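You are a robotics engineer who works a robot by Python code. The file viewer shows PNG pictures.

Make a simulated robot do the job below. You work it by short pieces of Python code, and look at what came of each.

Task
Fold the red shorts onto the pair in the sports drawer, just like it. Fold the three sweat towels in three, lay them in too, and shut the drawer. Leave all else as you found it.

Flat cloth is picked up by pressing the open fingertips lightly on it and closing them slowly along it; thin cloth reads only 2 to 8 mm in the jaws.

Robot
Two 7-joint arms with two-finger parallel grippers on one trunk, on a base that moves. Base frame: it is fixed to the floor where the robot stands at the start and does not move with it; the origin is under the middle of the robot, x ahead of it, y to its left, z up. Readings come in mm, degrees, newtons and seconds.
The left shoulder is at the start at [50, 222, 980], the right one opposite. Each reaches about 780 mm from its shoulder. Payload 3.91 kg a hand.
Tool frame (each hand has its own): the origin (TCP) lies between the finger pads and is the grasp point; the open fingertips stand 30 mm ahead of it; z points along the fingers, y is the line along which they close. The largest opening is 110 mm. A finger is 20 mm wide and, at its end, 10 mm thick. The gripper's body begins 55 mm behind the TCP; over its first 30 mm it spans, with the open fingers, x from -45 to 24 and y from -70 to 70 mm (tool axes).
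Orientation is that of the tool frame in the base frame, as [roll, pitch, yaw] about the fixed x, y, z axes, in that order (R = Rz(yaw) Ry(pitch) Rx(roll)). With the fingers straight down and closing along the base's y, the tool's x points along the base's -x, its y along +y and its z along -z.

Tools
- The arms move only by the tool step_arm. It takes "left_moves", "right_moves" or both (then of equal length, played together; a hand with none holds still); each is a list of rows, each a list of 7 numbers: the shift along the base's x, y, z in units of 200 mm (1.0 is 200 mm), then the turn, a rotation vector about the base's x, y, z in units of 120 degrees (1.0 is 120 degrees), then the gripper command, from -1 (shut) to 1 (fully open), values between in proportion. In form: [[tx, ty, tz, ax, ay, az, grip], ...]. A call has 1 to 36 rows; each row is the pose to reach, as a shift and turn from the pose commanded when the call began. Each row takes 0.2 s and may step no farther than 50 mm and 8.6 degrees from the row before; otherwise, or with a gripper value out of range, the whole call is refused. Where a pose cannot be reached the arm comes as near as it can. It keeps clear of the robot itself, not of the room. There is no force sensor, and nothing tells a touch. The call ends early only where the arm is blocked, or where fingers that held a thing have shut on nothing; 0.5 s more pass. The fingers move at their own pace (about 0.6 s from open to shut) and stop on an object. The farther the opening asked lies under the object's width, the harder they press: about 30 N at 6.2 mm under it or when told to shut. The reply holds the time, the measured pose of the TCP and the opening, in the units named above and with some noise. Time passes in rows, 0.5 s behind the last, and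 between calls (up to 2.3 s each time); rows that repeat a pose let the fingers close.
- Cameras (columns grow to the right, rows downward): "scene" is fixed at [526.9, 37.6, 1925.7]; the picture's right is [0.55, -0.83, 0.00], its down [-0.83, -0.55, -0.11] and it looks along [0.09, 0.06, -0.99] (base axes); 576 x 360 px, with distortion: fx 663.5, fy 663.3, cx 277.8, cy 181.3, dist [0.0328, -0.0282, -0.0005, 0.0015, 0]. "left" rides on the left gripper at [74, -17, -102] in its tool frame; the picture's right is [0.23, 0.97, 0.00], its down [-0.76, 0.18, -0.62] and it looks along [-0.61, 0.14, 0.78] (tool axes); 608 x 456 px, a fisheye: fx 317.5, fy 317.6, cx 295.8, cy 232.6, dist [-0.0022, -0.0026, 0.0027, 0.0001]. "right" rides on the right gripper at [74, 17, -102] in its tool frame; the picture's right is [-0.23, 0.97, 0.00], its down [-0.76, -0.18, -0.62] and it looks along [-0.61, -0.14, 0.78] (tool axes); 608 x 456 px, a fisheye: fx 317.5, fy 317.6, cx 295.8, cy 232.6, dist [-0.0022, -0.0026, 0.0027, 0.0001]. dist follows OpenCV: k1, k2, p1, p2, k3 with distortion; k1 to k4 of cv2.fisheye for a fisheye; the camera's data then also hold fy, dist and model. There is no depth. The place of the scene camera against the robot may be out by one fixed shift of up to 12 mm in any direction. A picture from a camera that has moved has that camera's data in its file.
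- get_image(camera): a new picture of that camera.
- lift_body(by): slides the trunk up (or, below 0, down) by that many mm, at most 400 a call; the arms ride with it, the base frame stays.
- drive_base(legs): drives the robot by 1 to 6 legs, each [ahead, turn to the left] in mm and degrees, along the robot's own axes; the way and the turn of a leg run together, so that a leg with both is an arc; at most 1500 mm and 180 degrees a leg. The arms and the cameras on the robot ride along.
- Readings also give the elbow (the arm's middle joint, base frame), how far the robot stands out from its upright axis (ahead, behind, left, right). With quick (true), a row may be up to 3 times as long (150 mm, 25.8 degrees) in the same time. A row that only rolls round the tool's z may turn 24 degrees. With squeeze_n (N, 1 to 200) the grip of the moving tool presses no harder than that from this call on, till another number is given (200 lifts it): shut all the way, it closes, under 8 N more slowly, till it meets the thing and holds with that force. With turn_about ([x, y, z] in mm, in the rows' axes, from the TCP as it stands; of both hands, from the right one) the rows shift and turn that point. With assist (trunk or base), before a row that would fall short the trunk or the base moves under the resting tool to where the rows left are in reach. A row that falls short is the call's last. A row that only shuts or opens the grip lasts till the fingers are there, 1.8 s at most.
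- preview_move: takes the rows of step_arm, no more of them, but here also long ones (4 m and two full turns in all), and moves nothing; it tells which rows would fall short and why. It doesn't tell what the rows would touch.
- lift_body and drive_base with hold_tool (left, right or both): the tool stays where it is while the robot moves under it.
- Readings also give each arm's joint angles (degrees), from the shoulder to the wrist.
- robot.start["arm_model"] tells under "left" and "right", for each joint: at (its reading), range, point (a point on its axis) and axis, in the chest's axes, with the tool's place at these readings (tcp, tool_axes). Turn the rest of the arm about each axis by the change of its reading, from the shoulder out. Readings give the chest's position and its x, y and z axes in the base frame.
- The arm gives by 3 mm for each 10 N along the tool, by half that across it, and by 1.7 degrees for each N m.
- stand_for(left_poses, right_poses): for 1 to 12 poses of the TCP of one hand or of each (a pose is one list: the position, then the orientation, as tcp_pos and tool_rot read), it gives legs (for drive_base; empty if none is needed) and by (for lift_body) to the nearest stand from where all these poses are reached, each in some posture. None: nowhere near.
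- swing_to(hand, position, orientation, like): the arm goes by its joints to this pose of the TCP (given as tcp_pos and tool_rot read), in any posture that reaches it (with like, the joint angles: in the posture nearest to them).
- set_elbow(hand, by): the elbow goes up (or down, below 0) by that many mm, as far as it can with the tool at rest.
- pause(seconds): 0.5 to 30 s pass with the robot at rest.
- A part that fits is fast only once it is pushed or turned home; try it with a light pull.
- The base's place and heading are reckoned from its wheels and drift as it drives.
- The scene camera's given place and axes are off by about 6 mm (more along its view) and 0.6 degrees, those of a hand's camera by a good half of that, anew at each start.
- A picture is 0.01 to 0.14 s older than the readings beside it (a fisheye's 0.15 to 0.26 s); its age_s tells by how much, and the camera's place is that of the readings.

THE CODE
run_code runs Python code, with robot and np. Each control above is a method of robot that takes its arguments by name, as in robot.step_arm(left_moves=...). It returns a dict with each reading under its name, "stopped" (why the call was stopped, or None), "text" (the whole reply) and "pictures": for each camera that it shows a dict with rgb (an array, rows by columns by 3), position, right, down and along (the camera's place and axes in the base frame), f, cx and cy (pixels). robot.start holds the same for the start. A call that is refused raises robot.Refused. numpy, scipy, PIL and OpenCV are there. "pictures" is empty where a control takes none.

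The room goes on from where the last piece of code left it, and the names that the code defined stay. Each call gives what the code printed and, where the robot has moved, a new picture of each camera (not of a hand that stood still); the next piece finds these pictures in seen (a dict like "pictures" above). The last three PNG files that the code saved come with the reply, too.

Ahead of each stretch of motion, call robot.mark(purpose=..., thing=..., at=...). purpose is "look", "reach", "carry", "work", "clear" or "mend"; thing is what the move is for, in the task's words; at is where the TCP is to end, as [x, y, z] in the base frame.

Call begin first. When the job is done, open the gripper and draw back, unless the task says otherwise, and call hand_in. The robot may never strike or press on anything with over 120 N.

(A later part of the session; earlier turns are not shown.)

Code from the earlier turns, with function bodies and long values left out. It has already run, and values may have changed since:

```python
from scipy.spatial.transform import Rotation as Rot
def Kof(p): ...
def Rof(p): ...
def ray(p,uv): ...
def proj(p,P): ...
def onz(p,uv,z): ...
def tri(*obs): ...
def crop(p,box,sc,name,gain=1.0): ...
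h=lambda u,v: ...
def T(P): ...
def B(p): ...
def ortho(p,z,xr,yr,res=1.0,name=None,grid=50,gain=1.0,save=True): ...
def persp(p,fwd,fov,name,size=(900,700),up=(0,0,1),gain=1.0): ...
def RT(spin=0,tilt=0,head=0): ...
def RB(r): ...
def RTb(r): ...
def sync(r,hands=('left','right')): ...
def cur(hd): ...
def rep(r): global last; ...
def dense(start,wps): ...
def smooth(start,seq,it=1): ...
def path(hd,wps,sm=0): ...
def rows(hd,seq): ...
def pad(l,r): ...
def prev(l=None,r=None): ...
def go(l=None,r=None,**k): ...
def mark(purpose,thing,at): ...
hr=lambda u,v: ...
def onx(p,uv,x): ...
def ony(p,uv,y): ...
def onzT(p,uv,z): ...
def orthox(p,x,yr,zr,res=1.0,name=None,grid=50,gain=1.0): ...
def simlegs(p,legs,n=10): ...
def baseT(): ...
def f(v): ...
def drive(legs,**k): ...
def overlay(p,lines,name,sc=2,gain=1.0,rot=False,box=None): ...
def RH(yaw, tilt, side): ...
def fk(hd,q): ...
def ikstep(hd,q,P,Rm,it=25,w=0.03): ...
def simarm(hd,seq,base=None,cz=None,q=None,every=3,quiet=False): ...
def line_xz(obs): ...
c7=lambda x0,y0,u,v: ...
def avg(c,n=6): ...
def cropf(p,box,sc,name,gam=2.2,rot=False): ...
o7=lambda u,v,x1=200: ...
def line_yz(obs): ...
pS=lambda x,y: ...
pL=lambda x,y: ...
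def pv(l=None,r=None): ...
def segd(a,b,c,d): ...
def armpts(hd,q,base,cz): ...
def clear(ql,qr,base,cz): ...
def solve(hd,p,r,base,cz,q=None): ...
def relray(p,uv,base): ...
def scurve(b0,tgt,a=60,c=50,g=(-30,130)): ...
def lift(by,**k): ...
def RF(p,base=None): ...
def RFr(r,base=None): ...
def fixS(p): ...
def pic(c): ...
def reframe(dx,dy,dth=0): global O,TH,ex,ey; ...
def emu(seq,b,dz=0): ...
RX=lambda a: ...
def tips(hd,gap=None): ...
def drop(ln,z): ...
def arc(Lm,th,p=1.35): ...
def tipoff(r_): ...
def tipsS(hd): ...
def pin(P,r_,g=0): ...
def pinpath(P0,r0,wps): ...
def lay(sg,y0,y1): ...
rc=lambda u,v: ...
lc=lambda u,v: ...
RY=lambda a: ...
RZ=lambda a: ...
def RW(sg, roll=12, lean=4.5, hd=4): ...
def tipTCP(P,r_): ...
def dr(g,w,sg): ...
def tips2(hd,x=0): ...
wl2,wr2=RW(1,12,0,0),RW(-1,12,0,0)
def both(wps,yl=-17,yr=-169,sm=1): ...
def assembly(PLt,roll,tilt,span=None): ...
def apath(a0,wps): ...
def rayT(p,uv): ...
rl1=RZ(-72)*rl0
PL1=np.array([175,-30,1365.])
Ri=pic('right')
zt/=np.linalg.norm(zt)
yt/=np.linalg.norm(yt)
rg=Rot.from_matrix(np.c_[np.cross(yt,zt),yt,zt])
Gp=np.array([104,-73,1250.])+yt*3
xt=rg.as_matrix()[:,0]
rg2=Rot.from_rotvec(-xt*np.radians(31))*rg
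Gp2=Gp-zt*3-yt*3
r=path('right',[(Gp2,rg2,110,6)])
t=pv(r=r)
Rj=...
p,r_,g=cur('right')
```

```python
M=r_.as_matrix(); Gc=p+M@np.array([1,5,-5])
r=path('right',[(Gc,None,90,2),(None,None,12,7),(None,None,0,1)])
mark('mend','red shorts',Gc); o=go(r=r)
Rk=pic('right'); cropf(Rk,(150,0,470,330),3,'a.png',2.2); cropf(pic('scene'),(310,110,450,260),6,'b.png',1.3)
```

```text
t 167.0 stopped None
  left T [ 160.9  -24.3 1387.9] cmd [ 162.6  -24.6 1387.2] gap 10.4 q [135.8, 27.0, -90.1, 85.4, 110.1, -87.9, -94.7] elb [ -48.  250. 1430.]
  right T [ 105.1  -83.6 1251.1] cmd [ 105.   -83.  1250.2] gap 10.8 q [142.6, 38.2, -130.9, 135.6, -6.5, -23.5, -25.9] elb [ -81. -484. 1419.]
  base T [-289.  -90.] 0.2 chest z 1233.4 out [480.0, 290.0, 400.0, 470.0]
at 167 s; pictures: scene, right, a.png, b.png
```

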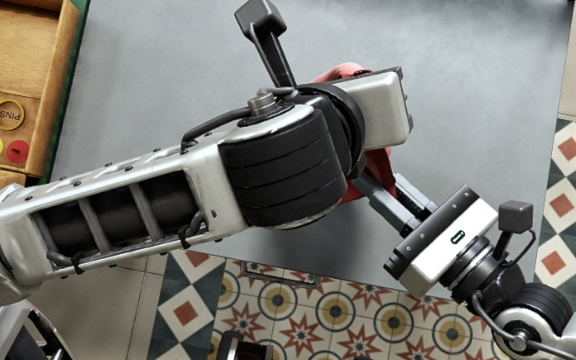

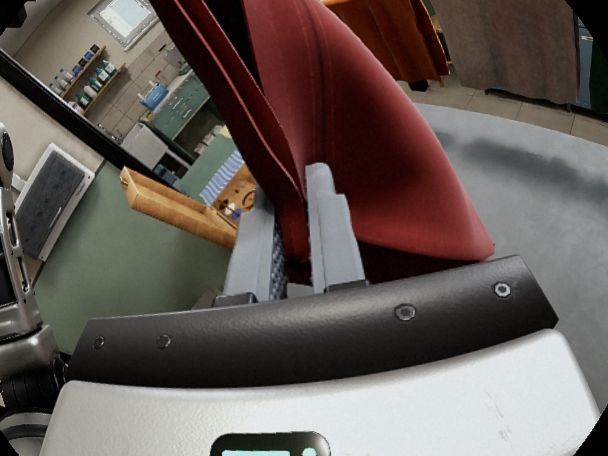

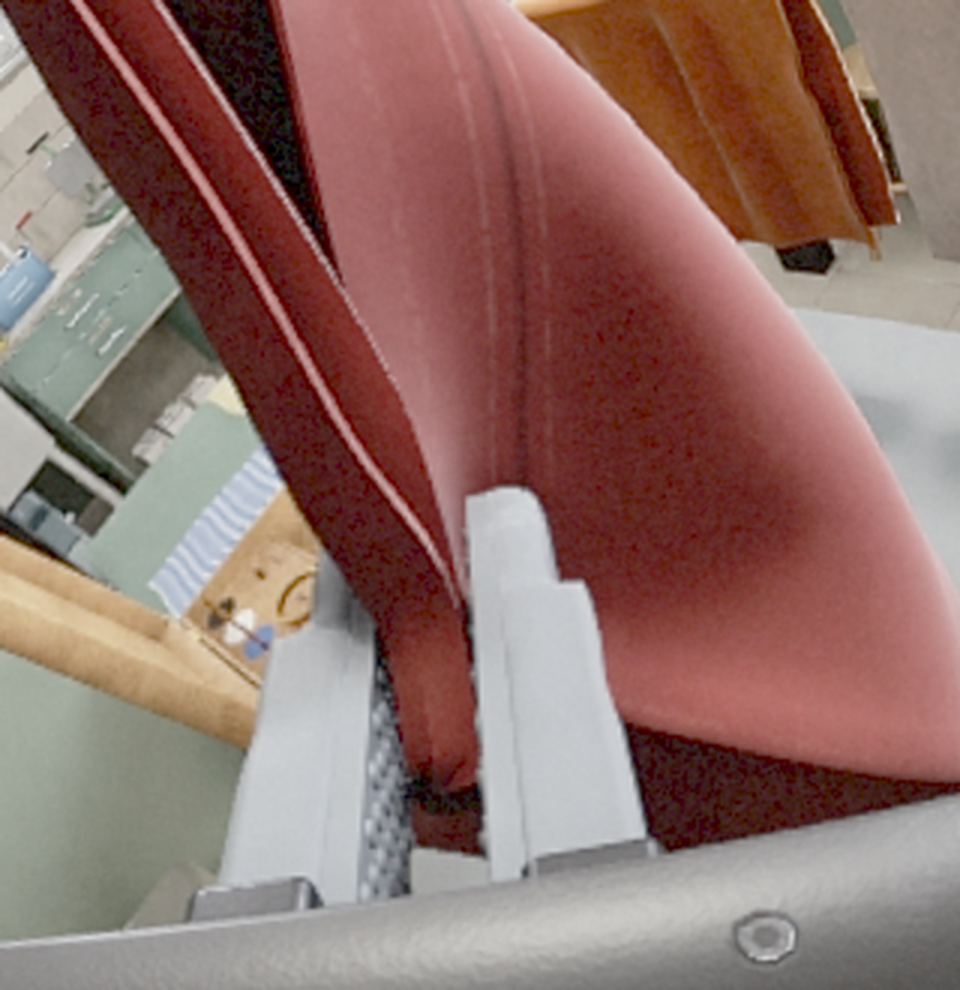

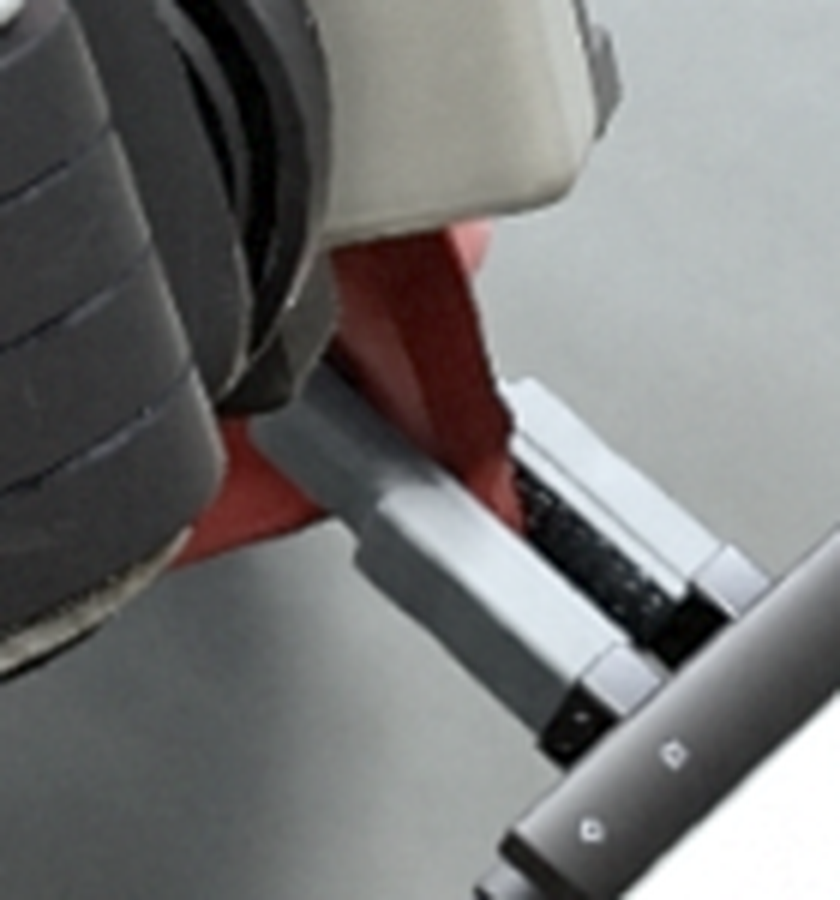

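```python
pl,rl,_=cur('left'); pr,rr,_=cur('right')
PLa=pl+tipoff(rl); PRa=pr+tipoff(rr); d0=PRa-PLa; print(PLa,PRa,np.linalg.norm(d0))
PLb=np.array([330,-22,1285.]); d1=np.array([0,-145,0.])
rlb=RY(-30)*wl2; rrb=RZ(12)*RY(-30)*RX(6)*RT(-90,0,0)
n=18; l=[];r=[]
ax=np.cross(d0,d1); an=np.arctan2(np.linalg.norm(ax),d0@d1); ax/=np.linalg.norm(ax)
for i in range(1,n+1):
    s=i/n; s=0.5*s+0.5*(3*s*s-2*s**3)
    d=Rot.from_rotvec(ax*an*s).apply(d0)/np.linalg.norm(d0)*(np.linalg.norm(d0)+(145-np.linalg.norm(d0))*s**3)
    P=PLa+(PLb-PLa)*np.array([s,s,s**1.7])
    l.append(pin(P,Rot.from_rotvec((rlb*rl.inv()).as_rotvec()*s)*rl)); r.append(pin(P+d,Rot.from_rotvec((rrb*rr.inv()).as_rotvec()*s)*rr))
t=pv(l,r); print(t)
if t.startswith('every'):
    mark('mend','red shorts',r[-1][0]); o=go(l,r)
```

```text
[ 175.  -30. 1365.] [ 119.22386261  -62.04921379 1244.36419029] 136.71550091371233
every row is in reach
t 171.1 stopped None
  left T [ 315.3  -16.6 1308.2] cmd [ 317.3  -16.6 1307. ] gap 10.8 q [122.7, 16.4, -101.5, 59.2, 106.7, -74.1, -50.4] elb [   7.  199. 1388.]
  right T [ 317.7 -172.2 1308.2] cmd [ 317.9 -172.3 1307.4] gap 8.6 q [132.9, 11.5, -125.9, 55.8, -47.9, 66.7, -69.5] elb [ -15. -356. 1426.]
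  base T [-289.  -90.] 0.2 chest z 1233.7 out [640.0, 290.0, 360.0, 340.0]
at 171 s; pictures: scene, right, left
```

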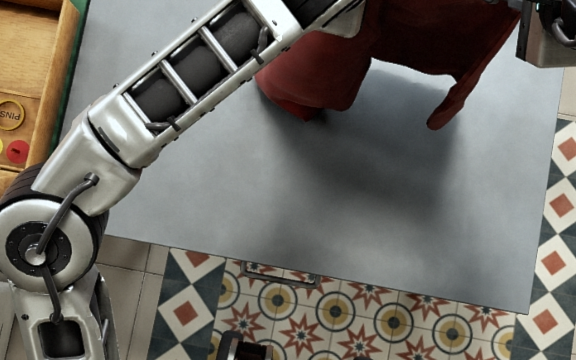

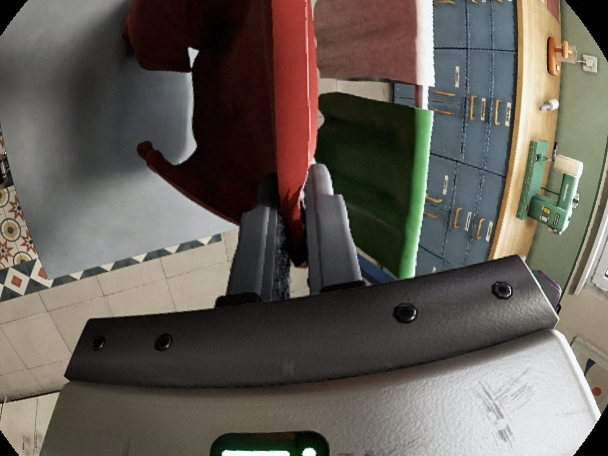

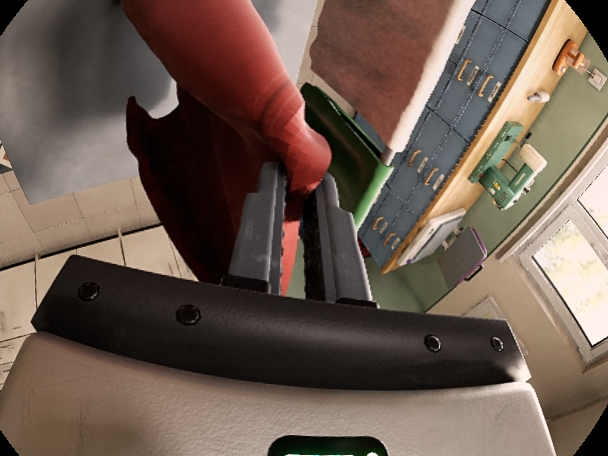

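```python
o=robot.pause(seconds=2)
Sm=avg('scene',2); Lm=avg('left',2); Rm=avg('right',2)
cropf(Sm,(230,0,520,160),4,'a.png',2.0); cropf(Rm,(90,0,360,260),4,'b.png',2.6); cropf(Lm,(90,0,360,300),4,'c.png',2.2)
```

```text
at 177 s; pictures: scene, a.png, b.png, c.png
```

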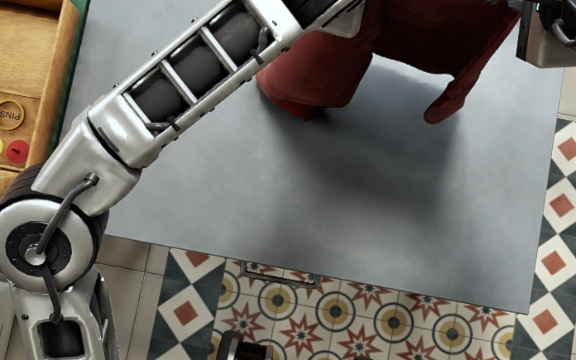

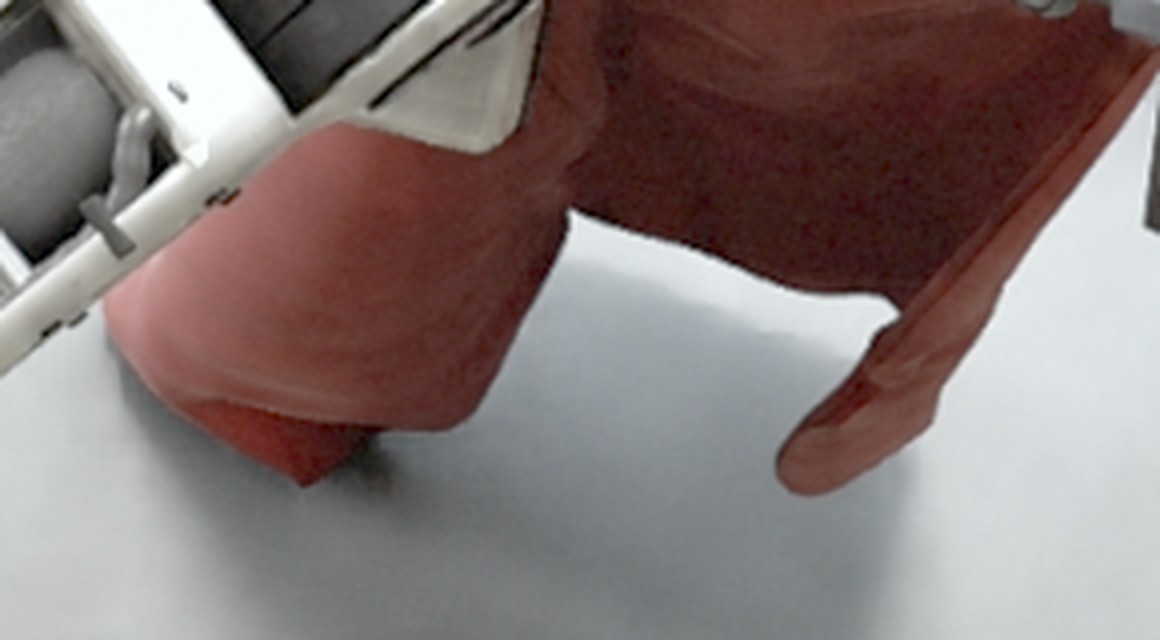

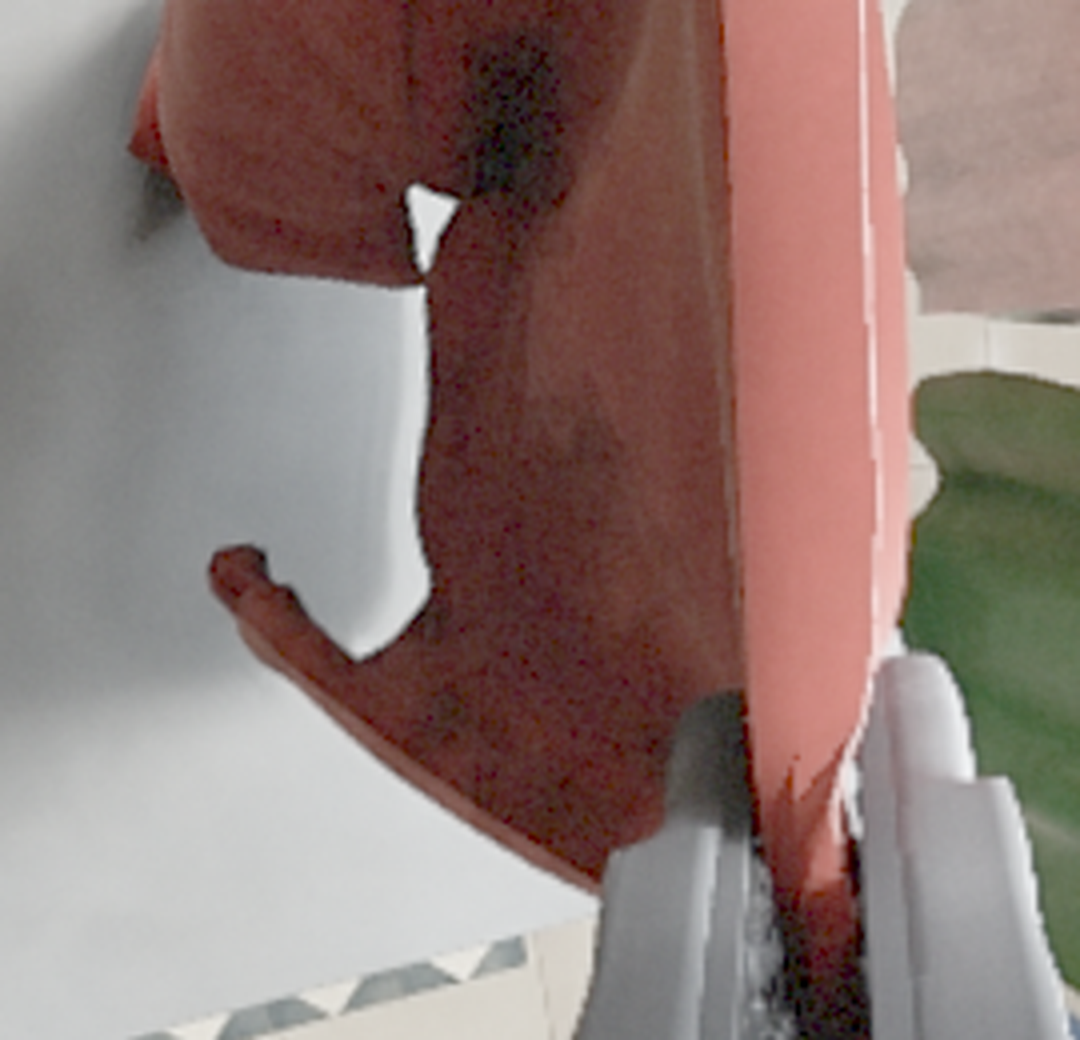

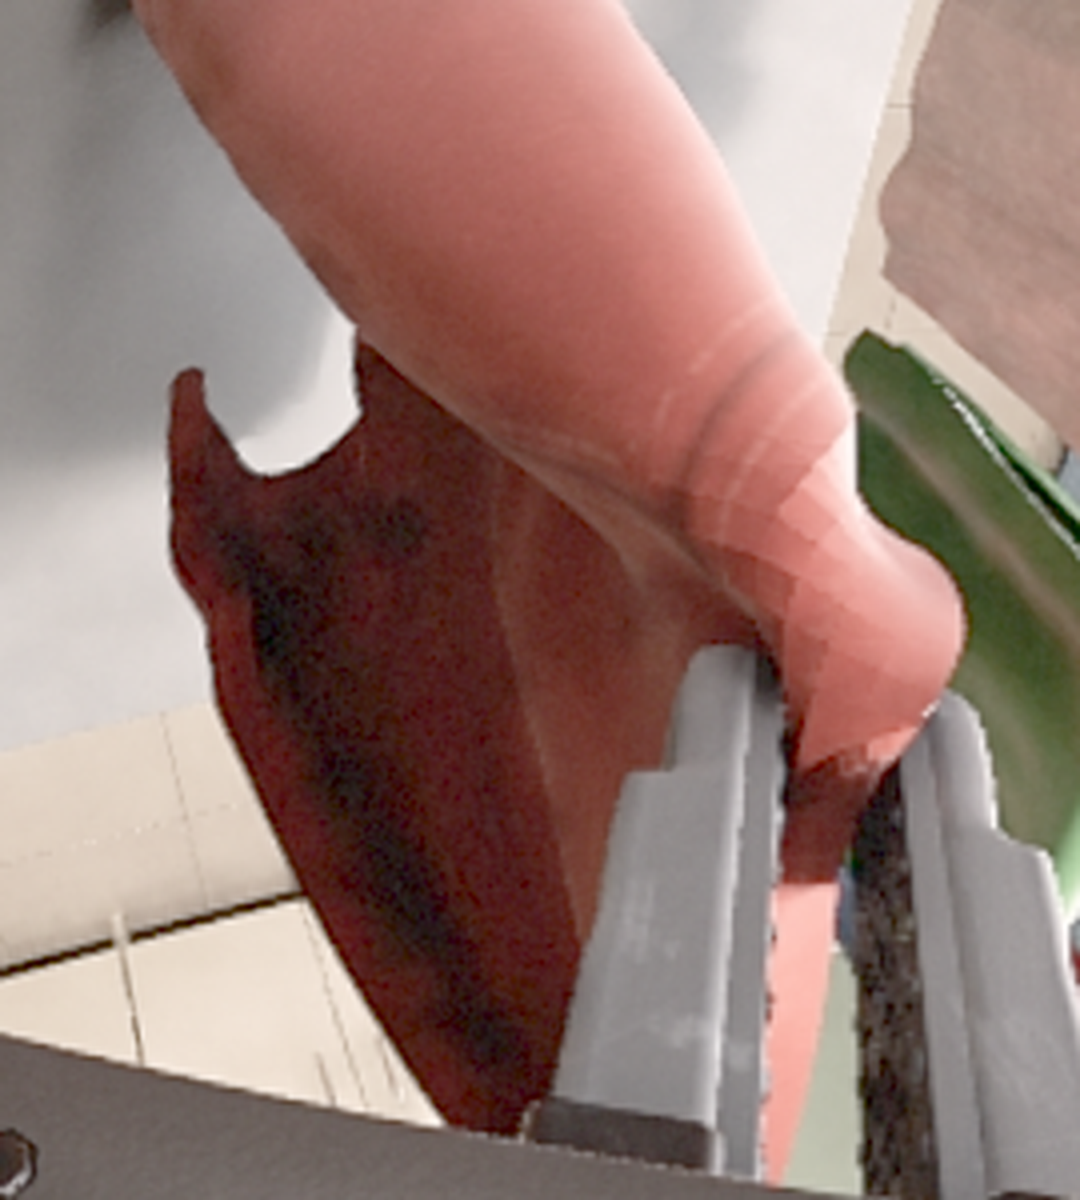

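```python
PLm=cur('left')[0]+tipoff(cur('left')[1]); PRm=cur('right')[0]+tipoff(cur('right')[1])
for k,ob in {'a':[(Sm,(305.5,121.5)),(Rm,(122.3,38))],'b':[(Sm,(347.5,105)),(Rm,(145,65))],'c':[(Sm,(430,121)),(Rm,(146,140)),(Lm,(137,92.5))],'d':[(Sm,(372,53)),(Rm,(195,71))],'e':[(Sm,(452,76)),(Rm,(197.5,149)),(Lm,(180,104))]}.items():
    X,e=tri(*ob); X=T(X); print(k,X.round(),e,'to L',np.linalg.norm(X-PLm).round(),'to R',np.linalg.norm(X-PRm).round())
cropf(Rm,(255,60,360,300),5,'a.png',1.5)
```

```text
a [249.   5. 812.] [1.8, 1.8] to L 480.0 to R 509.0
b [284. -57. 844.] [0.0, 0.0] to L 445.0 to R 457.0
c [ 279. -189.  841.] [7.3, 9.3, 7.1] to L 477.0 to R 447.0
d [365. -80. 878.] [2.7, 2.7] to L 412.0 to R 417.0
e [ 361. -218.  849.] [1.2, 2.8, 1.6] to L 479.0 to R 440.0
at 177 s; pictures: a.png
```

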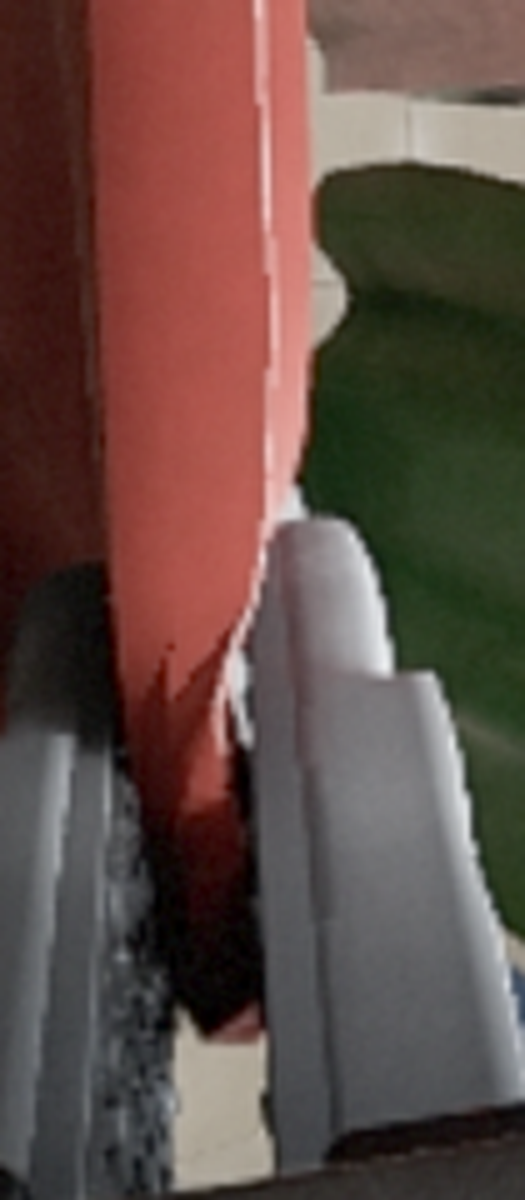

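```python
def hold(P,tilt,yawR=0,span=145,rollR=6,dzR=0):
    P=np.array(P,float)
    return pin(P,RY(-tilt)*wl2),pin(P+[0,-span,dzR],RZ(yawR)*RY(-tilt)*RX(rollR)*RT(-90,0,0))
def hpath(wps,sm=1):
    L_=[];R_=[]
    for (a,b),n in wps: L_.append((*a,n)); R_.append((*b,n))
    return path('left',L_,sm),path('right',R_,sm)
l,r=hpath([(hold((310,-22,1340),28,10),2),(hold((110,-22,1345),18,0),7),(hold((100,-22,1345),18,0),2)])
t=pv(l,r); print(t)
if t.startswith('every'):
    mark('mend','red shorts',r[-1][0]); o=go(l,r); o=robot.pause(seconds=1.5)
    Sm=pic('scene'); Lm=pic('left'); Rm=pic('right')
    cropf(Sm,(230,70,540,300),4,'a.png',1.6); cropf(Rm,(130,0,400,300),3,'b.png',2.2); cropf(Lm,(130,0,400,300),3,'c.png',2.2)
```

```text
every row is in reach
t 179.2 stopped None
  left T [  90.3  -16.4 1370.1] cmd [  92.1  -16.6 1369.2] gap 10.4 q [141.2, 31.0, -92.9, 94.0, 124.3, -91.1, -24.3] elb [ -73.  269. 1440.]
  right T [  92.1 -170.4 1370.7] cmd [  92.  -169.7 1369.6] gap 8.6 q [153.7, 26.4, -110.1, 91.7, -46.6, 87.6, -31.3] elb [-111. -428. 1478.]
  base T [-289.  -90.] 0.2 chest z 1234.1 out [420.0, 290.0, 420.0, 410.0]
at 183 s; pictures: scene, right, left, a.png, b.png, c.png
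```

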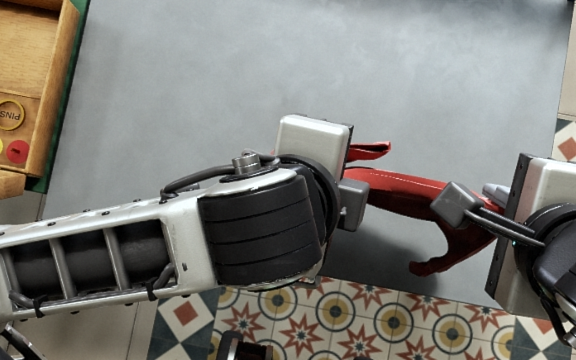

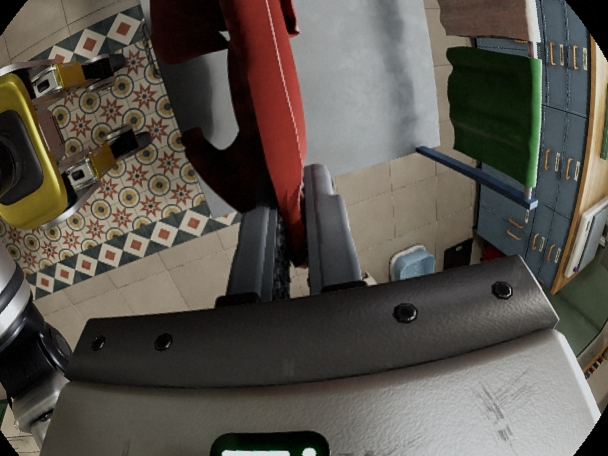

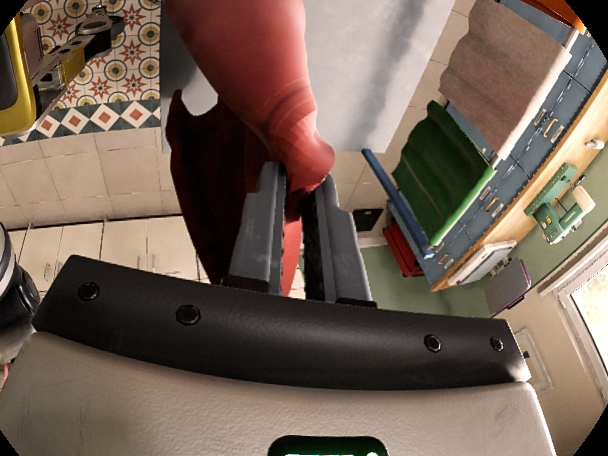

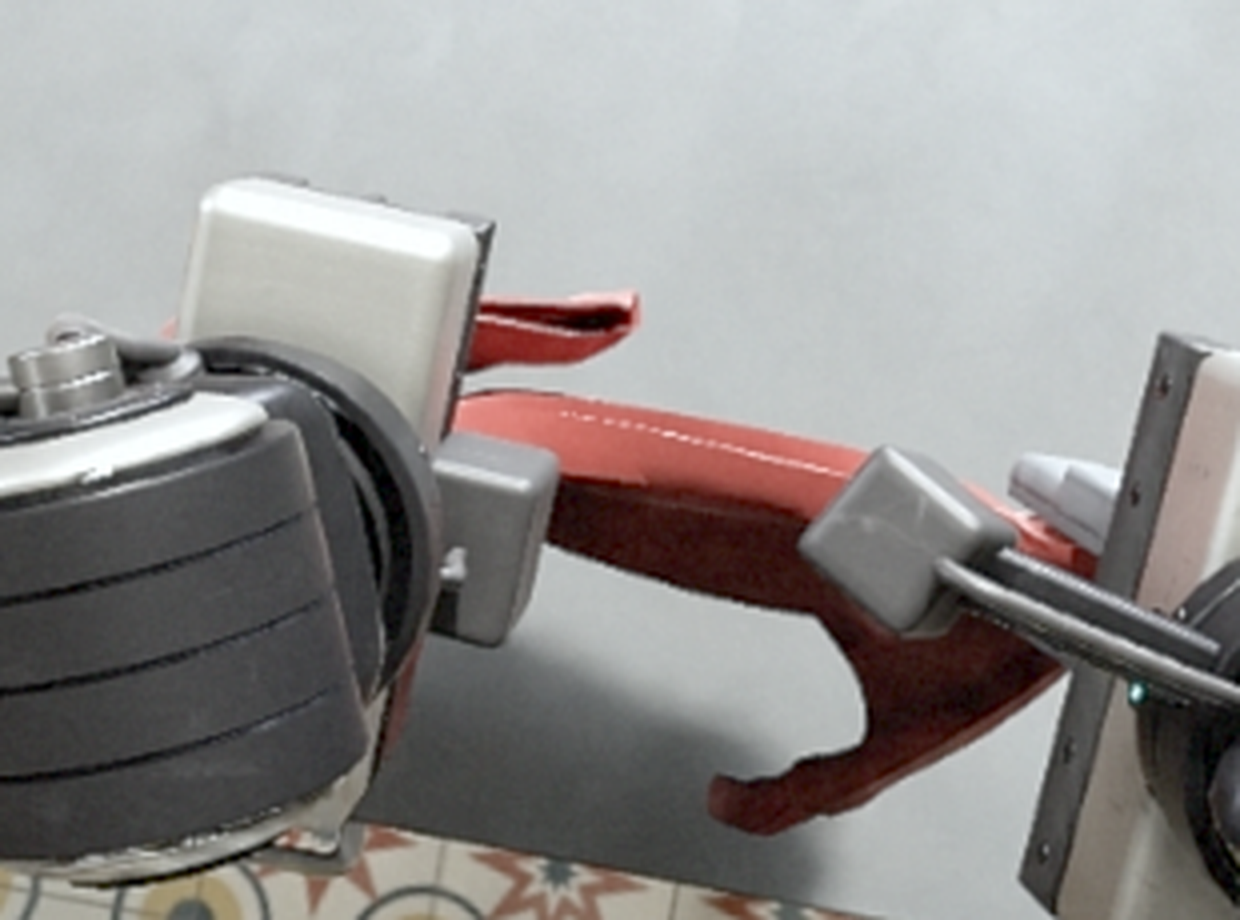

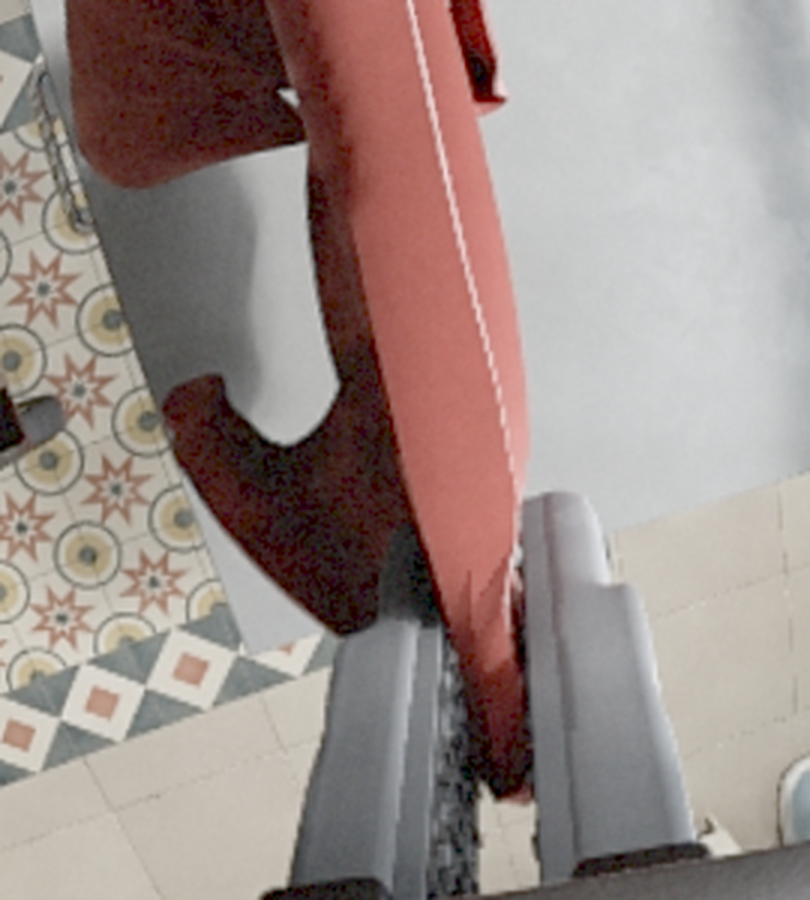

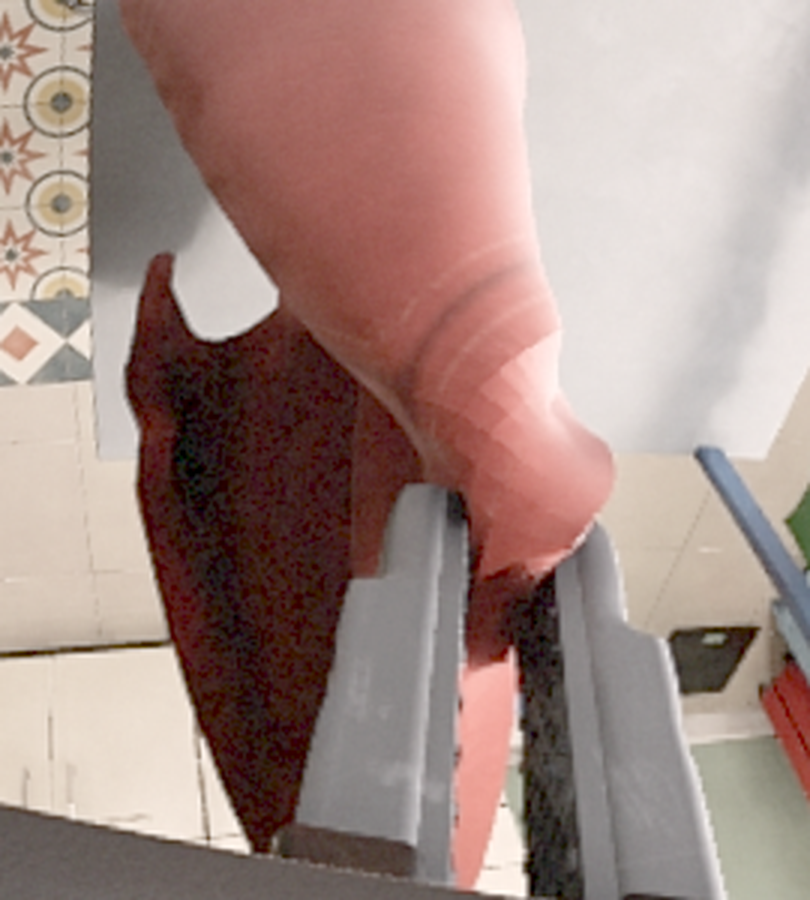

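```python
PLm=cur('left')[0]+tipoff(cur('left')[1]); PRm=cur('right')[0]+tipoff(cur('right')[1])
X,e=tri((Sm,(388,147)),(Rm,(295,31))); X=T(X); print(X.round(),e,np.linalg.norm(X-PLm).round(),PLm,PRm)
```

```text
[ 161.  -87. 1197.] [0.9, 0.9] 172.0 [ 100.  -22. 1345.] [ 100. -167. 1345.]
at 183 s; pictures: none, as the robot has not moved
```

```python
def swing(PLa,rla,PRa_,rra,PLb,rlb,PRb,rrb,n):
    d0=PRa_-PLa; d1=PRb-PLb; n0,n1=np.linalg.norm(d0),np.linalg.norm(d1)
    ax=np.cross(d0,d1); an=np.arctan2(np.linalg.norm(ax),d0@d1); ax/=np.linalg.norm(ax); l=[];r=[]
    for i in range(1,n+1):
        s=i/n; s=0.5*s+0.5*(3*s*s-2*s**3)
        d=Rot.from_rotvec(ax*an*s).apply(d0)/n0*(n0+(n1-n0)*min(1,3*s)); P=PLa+(PLb-PLa)*s
        l.append(pin(P,Rot.from_rotvec((rlb*rla.inv()).as_rotvec()*s)*rla)); r.append(pin(P+d,Rot.from_rotvec((rrb*rra.inv()).as_rotvec()*s)*rra))
    return l,r
l,r=swing(PLm,cur('left')[1],PRm,cur('right')[1],PL1,rl1,Gc+tipoff(rg2),rg2,18)
M=rg2.as_matrix()
r=r+dense(r[-1],[(None,None,26,1),(Gc+M@np.array([5,-5,-55]),None,60,2),(Gc+M@np.array([40,-3,-62]),None,110,2)])
t=pv(l,r); print(t)
if t.startswith('every'):
    mark('mend','red shorts',r[-1][0]); o=go(l,r); o=robot.pause(seconds=3)
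    Rn=pic('right'); Sn=pic('scene'); cropf(Rn,(150,0,470,300),3,'a.png',2.0); cropf(Sn,(310,110,450,260),6,'b.png',1.3)
```

```text
every row is in reach
t 189.3 stopped None
  left T [ 160.6  -24.3 1388.1] cmd [ 162.6  -24.6 1387.2] gap 10.4 q [133.7, 27.1, -87.2, 85.8, 107.9, -89.4, -93.9] elb [ -43.  250. 1424.]
  right T [  85.5 -133.1 1302.2] cmd [  86.1 -133.  1301.2] gap 110.2 q [129.2, 60.4, -103.8, 137.9, -117.2, 23.1, 79.7] elb [-108. -560. 1334.]
  base T [-289.  -90.] 0.2 chest z 1234.2 out [480.0, 290.0, 400.0, 530.0]
at 193 s; pictures: scene, right, left, a.png, b.png
```

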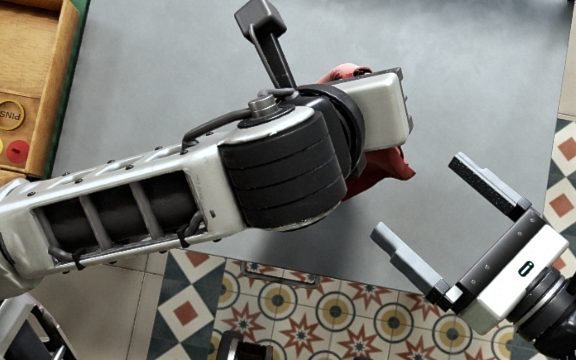

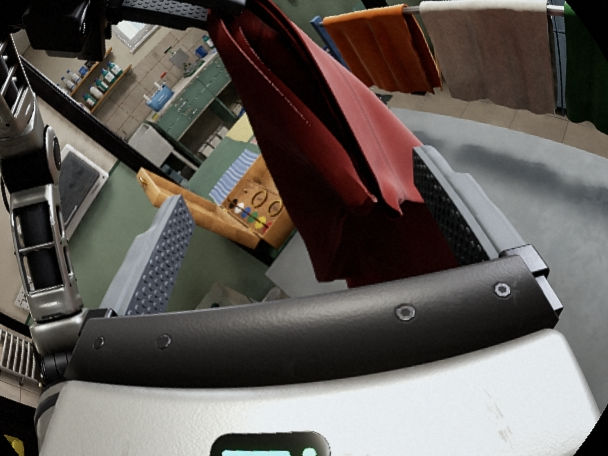

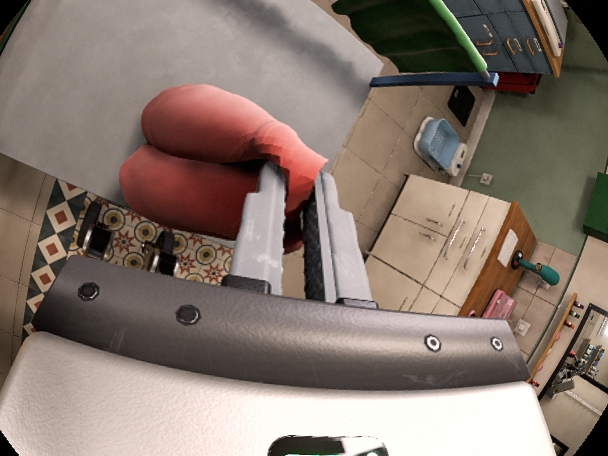

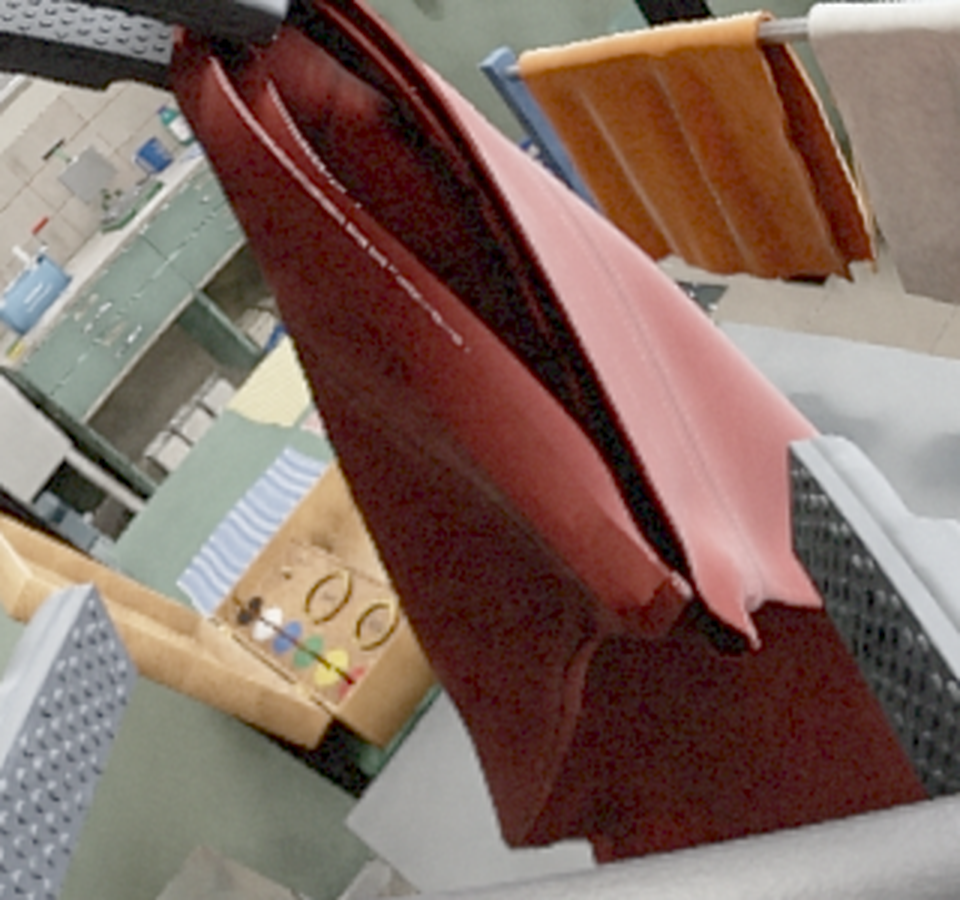

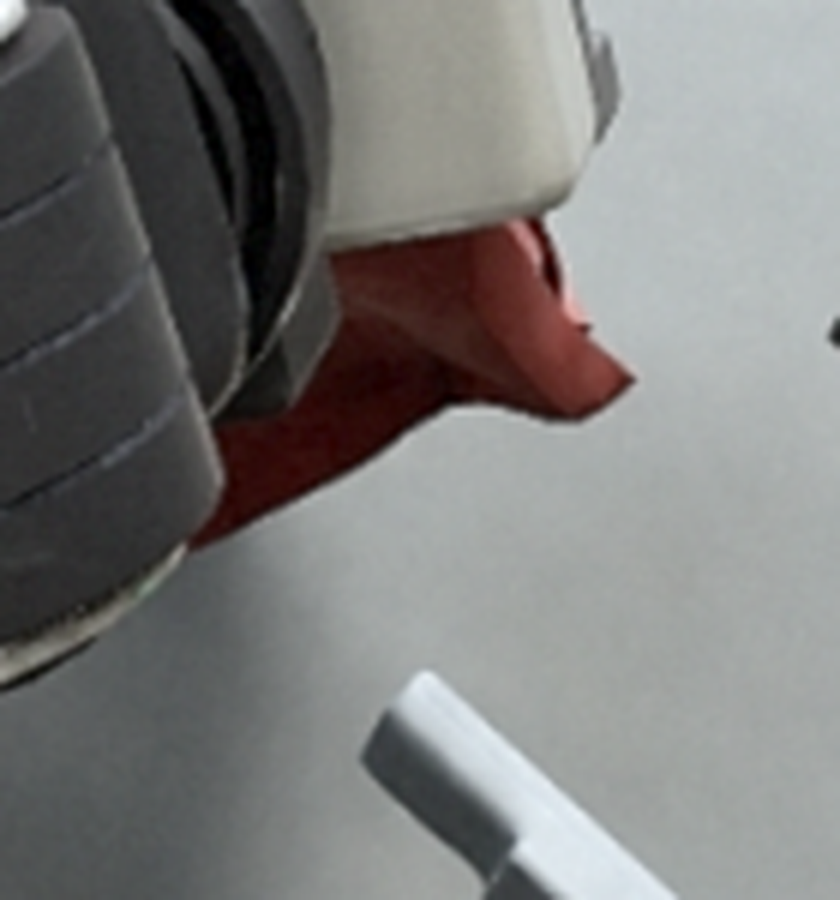

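```python
p,r_,g=cur('right'); K={}
for k,ob in {'near':[(Rn,(380,198)),(Sn,(415.3,173.3))],'far':[(Rn,(401.5,215.5)),(Sn,(408.3,164.7))],'nearseam':[(Rn,(349,213)),(Sn,(386,177))]}.items():
    X,e=tri(*ob); K[k]=T(X); print(k,T(X).round(1),e,'tool',r_.inv().apply(T(X)-p).round(1),np.linalg.norm(T(X)-PL1).round())
print('L pinch in tool',r_.inv().apply(PL1-p).round())
o_,d_=rayT(Rn,(402,197))
for t_ in range(170,240,10): X=o_+d_*t_; print('farseam',X.round(),r_.inv().apply(X-p).round(),np.linalg.norm(X-K['far']).round())
```

```text
near [ 131.3 -112.5 1245.3] [1.9, 1.9] tool [-31.7  41.1  53.7] 152.0
far [ 142.1 -109.2 1210.8] [0.6, 0.6] tool [-58.4  59.7  70. ] 176.0
nearseam [ 121.7  -85.2 1229.5] [0.6, 0.6] tool [-51.3  24.   74. ] 156.0
L pinch in tool [ 91. -21. 118.]
farseam [ 134. -134. 1257.] [-19.  51.  35.] 53.0
farseam [ 137. -129. 1249.] [-25.  53.  43.] 43.0
farseam [ 141. -123. 1242.] [-30.  55.  51.] 34.0
farseam [ 144. -118. 1234.] [-36.  57.  59.] 25.0
farseam [ 147. -112. 1227.] [-42.  59.  67.] 17.0
farseam [ 151. -107. 1219.] [-47.  61.  75.] 12.0
farseam [ 154. -101. 1211.] [-53.  63.  83.] 15.0
at 193 s; pictures: none, as the robot has not moved
```

```python
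def frame(x,z):
    x=np.array(x,float);x/=np.linalg.norm(x); z=np.array(z,float); z-=x*(z@x); z/=np.linalg.norm(z)
    return Rot.from_matrix(np.c_[x,np.cross(z,x),z])
rg3=frame((0.23,0.49,0.84),(0.2,0.82,-0.53)); M=rg3.as_matrix()
Gq=np.array([152,-81,1281.])-M[:,2]*52
r=path('right',[(Gq,rg3,110,7)])
t=pv(r=r); print(t)
if t.startswith('every'):
    mark('mend','red shorts',Gq); o=go(r=r)
    Ro=avg('right',2); So=pic('scene'); cropf(Ro,(170,0,450,300),4,'a.png',2.0); cropf(Rn,(330,140,430,240),9,'b.png',2.2)
```

```text
every row is in reach
t 195.0 stopped None
  left T [ 160.8  -24.4 1388.1] cmd [ 162.6  -24.6 1387.2] gap 10.4 q [133.8, 27.0, -87.2, 85.7, 108.0, -89.5, -94.0] elb [ -43.  250. 1424.]
  right T [ 141.6 -123.7 1310. ] cmd [ 141.6 -123.7 1308.8] gap 110.2 q [118.6, 46.8, -91.6, 105.0, -47.5, 48.0, -14.9] elb [ -47. -515. 1337.]
  base T [-289.  -90.] 0.2 chest z 1233.5 out [500.0, 290.0, 400.0, 490.0]
at 196 s; pictures: scene, right, a.png, b.png
```

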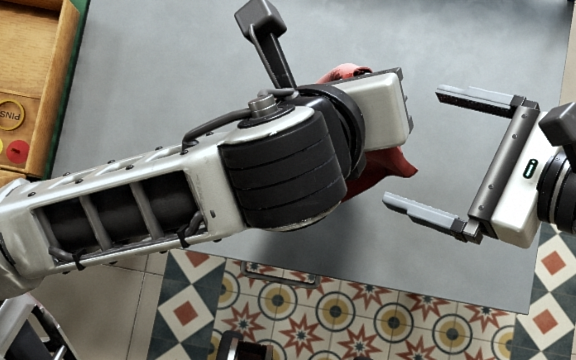

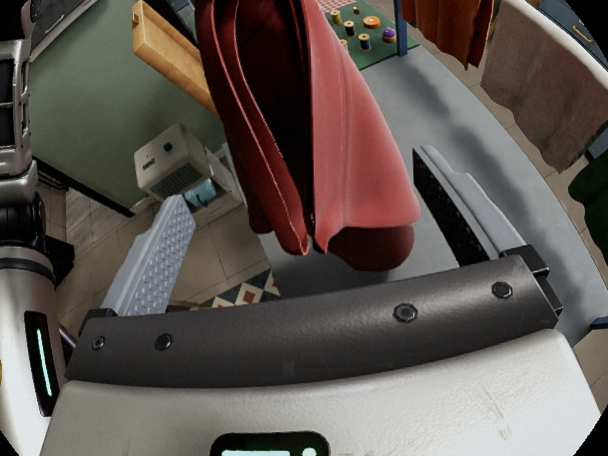

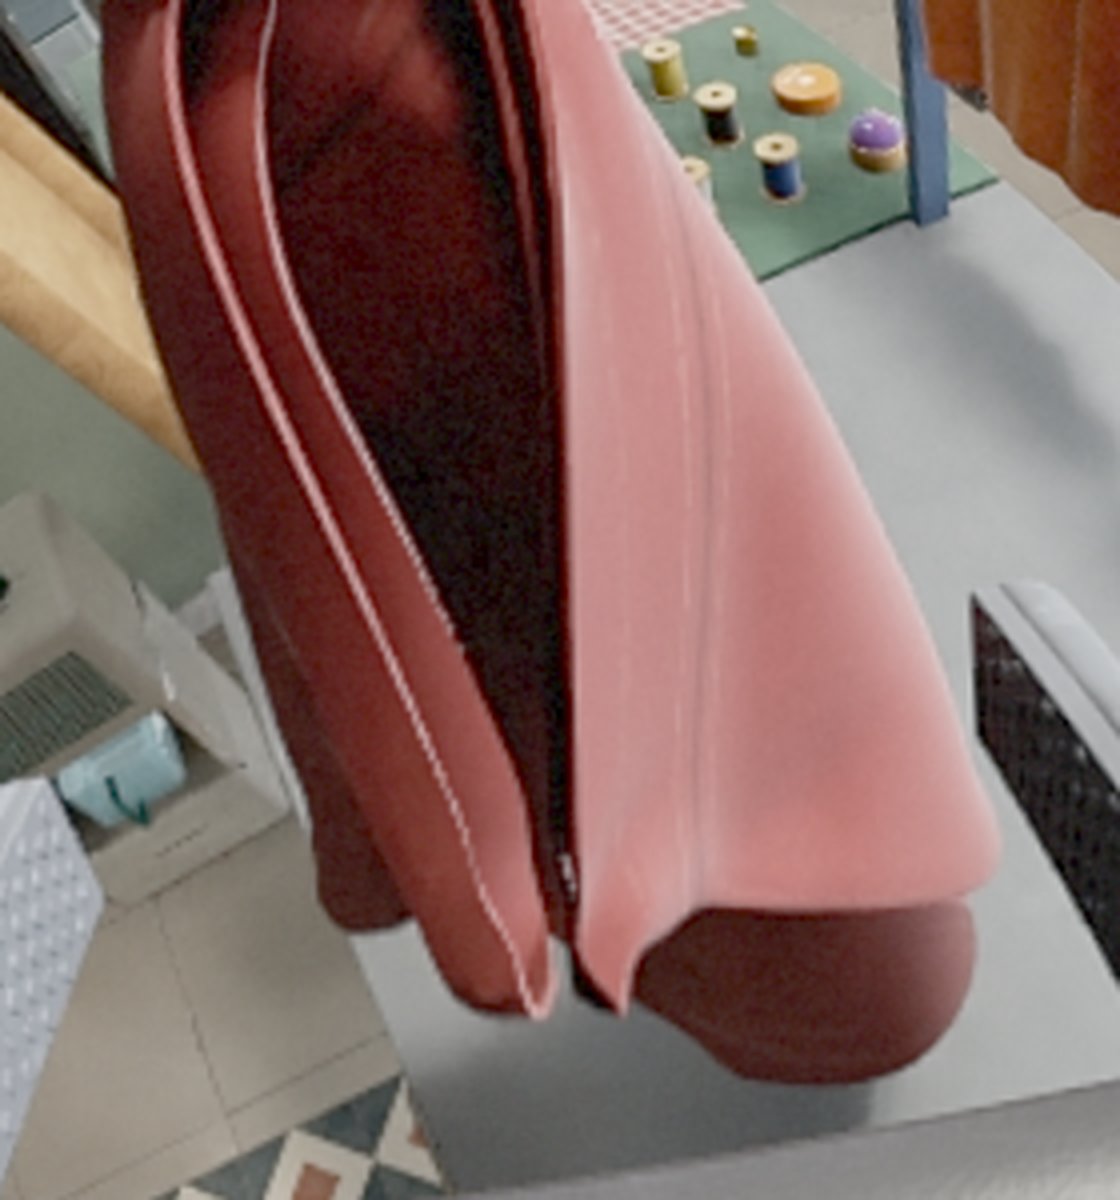

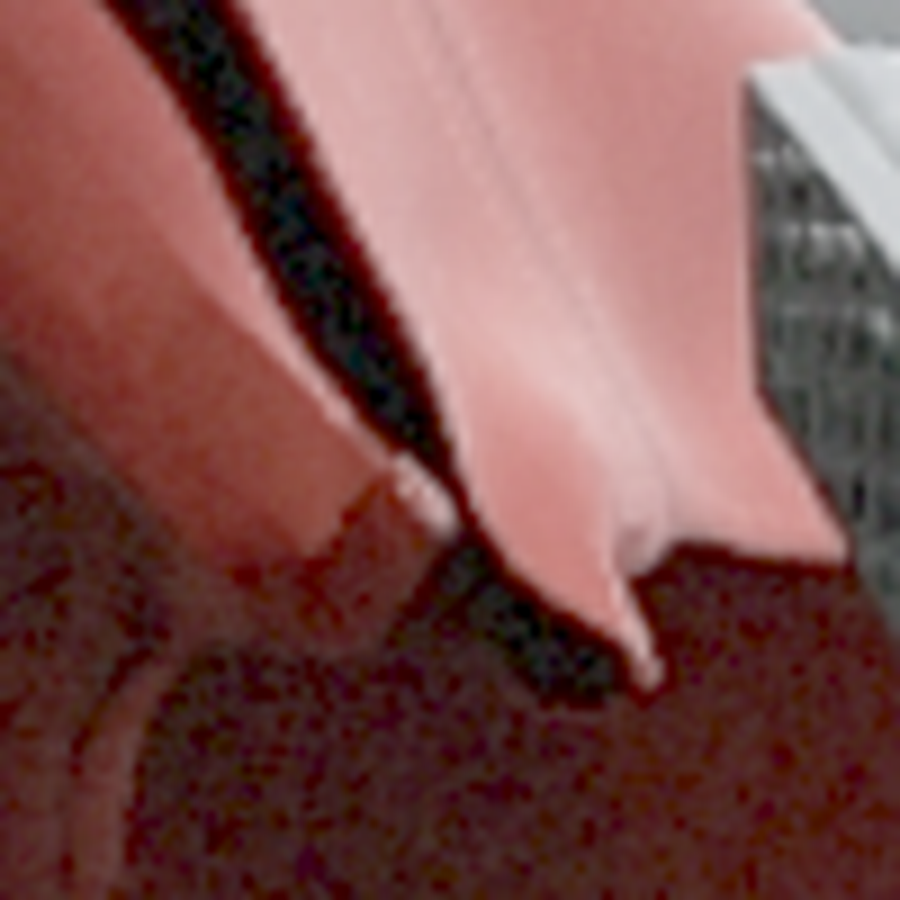

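```python
p,r_,g=cur('right'); tool=lambda X:r_.inv().apply(T(X)-p).round(0)
for k,ob in {'near':[(Rn,(379,198)),(Ro,(304.5,253.3))],'far':[(Rn,(402.3,215.6)),(Ro,(325.8,252.5))],'farseam':[(Rn,(405,199)),(Ro,(344.5,225.8))]}.items():
    X,e=tri(*ob); print(k,T(X).round(1),e,'tool',tool(X),np.linalg.norm(T(X)-PL1).round())
def curve3(pa,ca,pb,cb):
    cb=np.array(cb,float); D=np.concatenate([np.linspace(a,b,30) for a,b in zip(cb[:-1],cb[1:])]); out=[]
    for uv in ca:
        rs=[tri((pa,uv),(pb,q)) for q in D]; X,e=min(rs,key=lambda t:t[1][0]); out.append((X,e[0]))
    return out
n3=lambda L:[(150+u/3-.3,v/3-.3) for u,v in L]; o4=lambda L:[(170+u/4-.4,v/4-.4) for u,v in L]
for nm,ca,cb in(('near edge',o4([(215,250),(290,440),(350,570),(400,680),(470,850)]),n3([(212,60),(250,125),(290,170),(380,255),(465,348),(570,470),(672,575)])),
                ('far edge',o4([(558,150),(565,300),(568,450),(570,600),(574,750)]),n3([(340,0),(400,60),(470,150),(560,310),(640,460),(700,590)])),
                ('far seam',o4([(690,250),(705,400),(705,600),(698,800)]),n3([(530,170),(590,245),(640,340),(700,470),(750,570)]))):
    print(nm,[(tool(X).tolist(),e) for X,e in curve3(Ro,ca,Rn,cb)])
```

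```text
near [ 131. -116. 1250.] [0.0, 0.0] tool [-48.  -7.  36.] 150.0
far [ 140.3 -110.8 1213.4] [0.7, 0.7] tool [-74.   4.  61.] 175.0
farseam [ 160.7  -93.  1196.1] [0.2, 0.2] tool [-75.  19.  89.] 181.0
near edge [([65.0, -17.0, 34.0], 0.1), ([42.0, -15.0, 33.0], 0.1), ([25.0, -14.0, 35.0], 0.0), ([8.0, -12.0, 37.0], 0.0), ([-19.0, -10.0, 39.0], 0.0)]
far edge [([65.0, 20.0, 61.0], 0.1), ([47.0, 17.0, 53.0], 0.1), ([28.0, 13.0, 53.0], 0.1), ([8.0, 9.0, 51.0], 0.0), ([-14.0, 6.0, 51.0], 0.0)]
far seam [([45.0, 36.0, 88.0], 0.0), ([23.0, 34.0, 81.0], 0.0), ([-11.0, 29.0, 85.0], 0.1), ([-51.0, 22.0, 89.0], 0.0)]
at 196 s; pictures: none, as the robot has not moved
```

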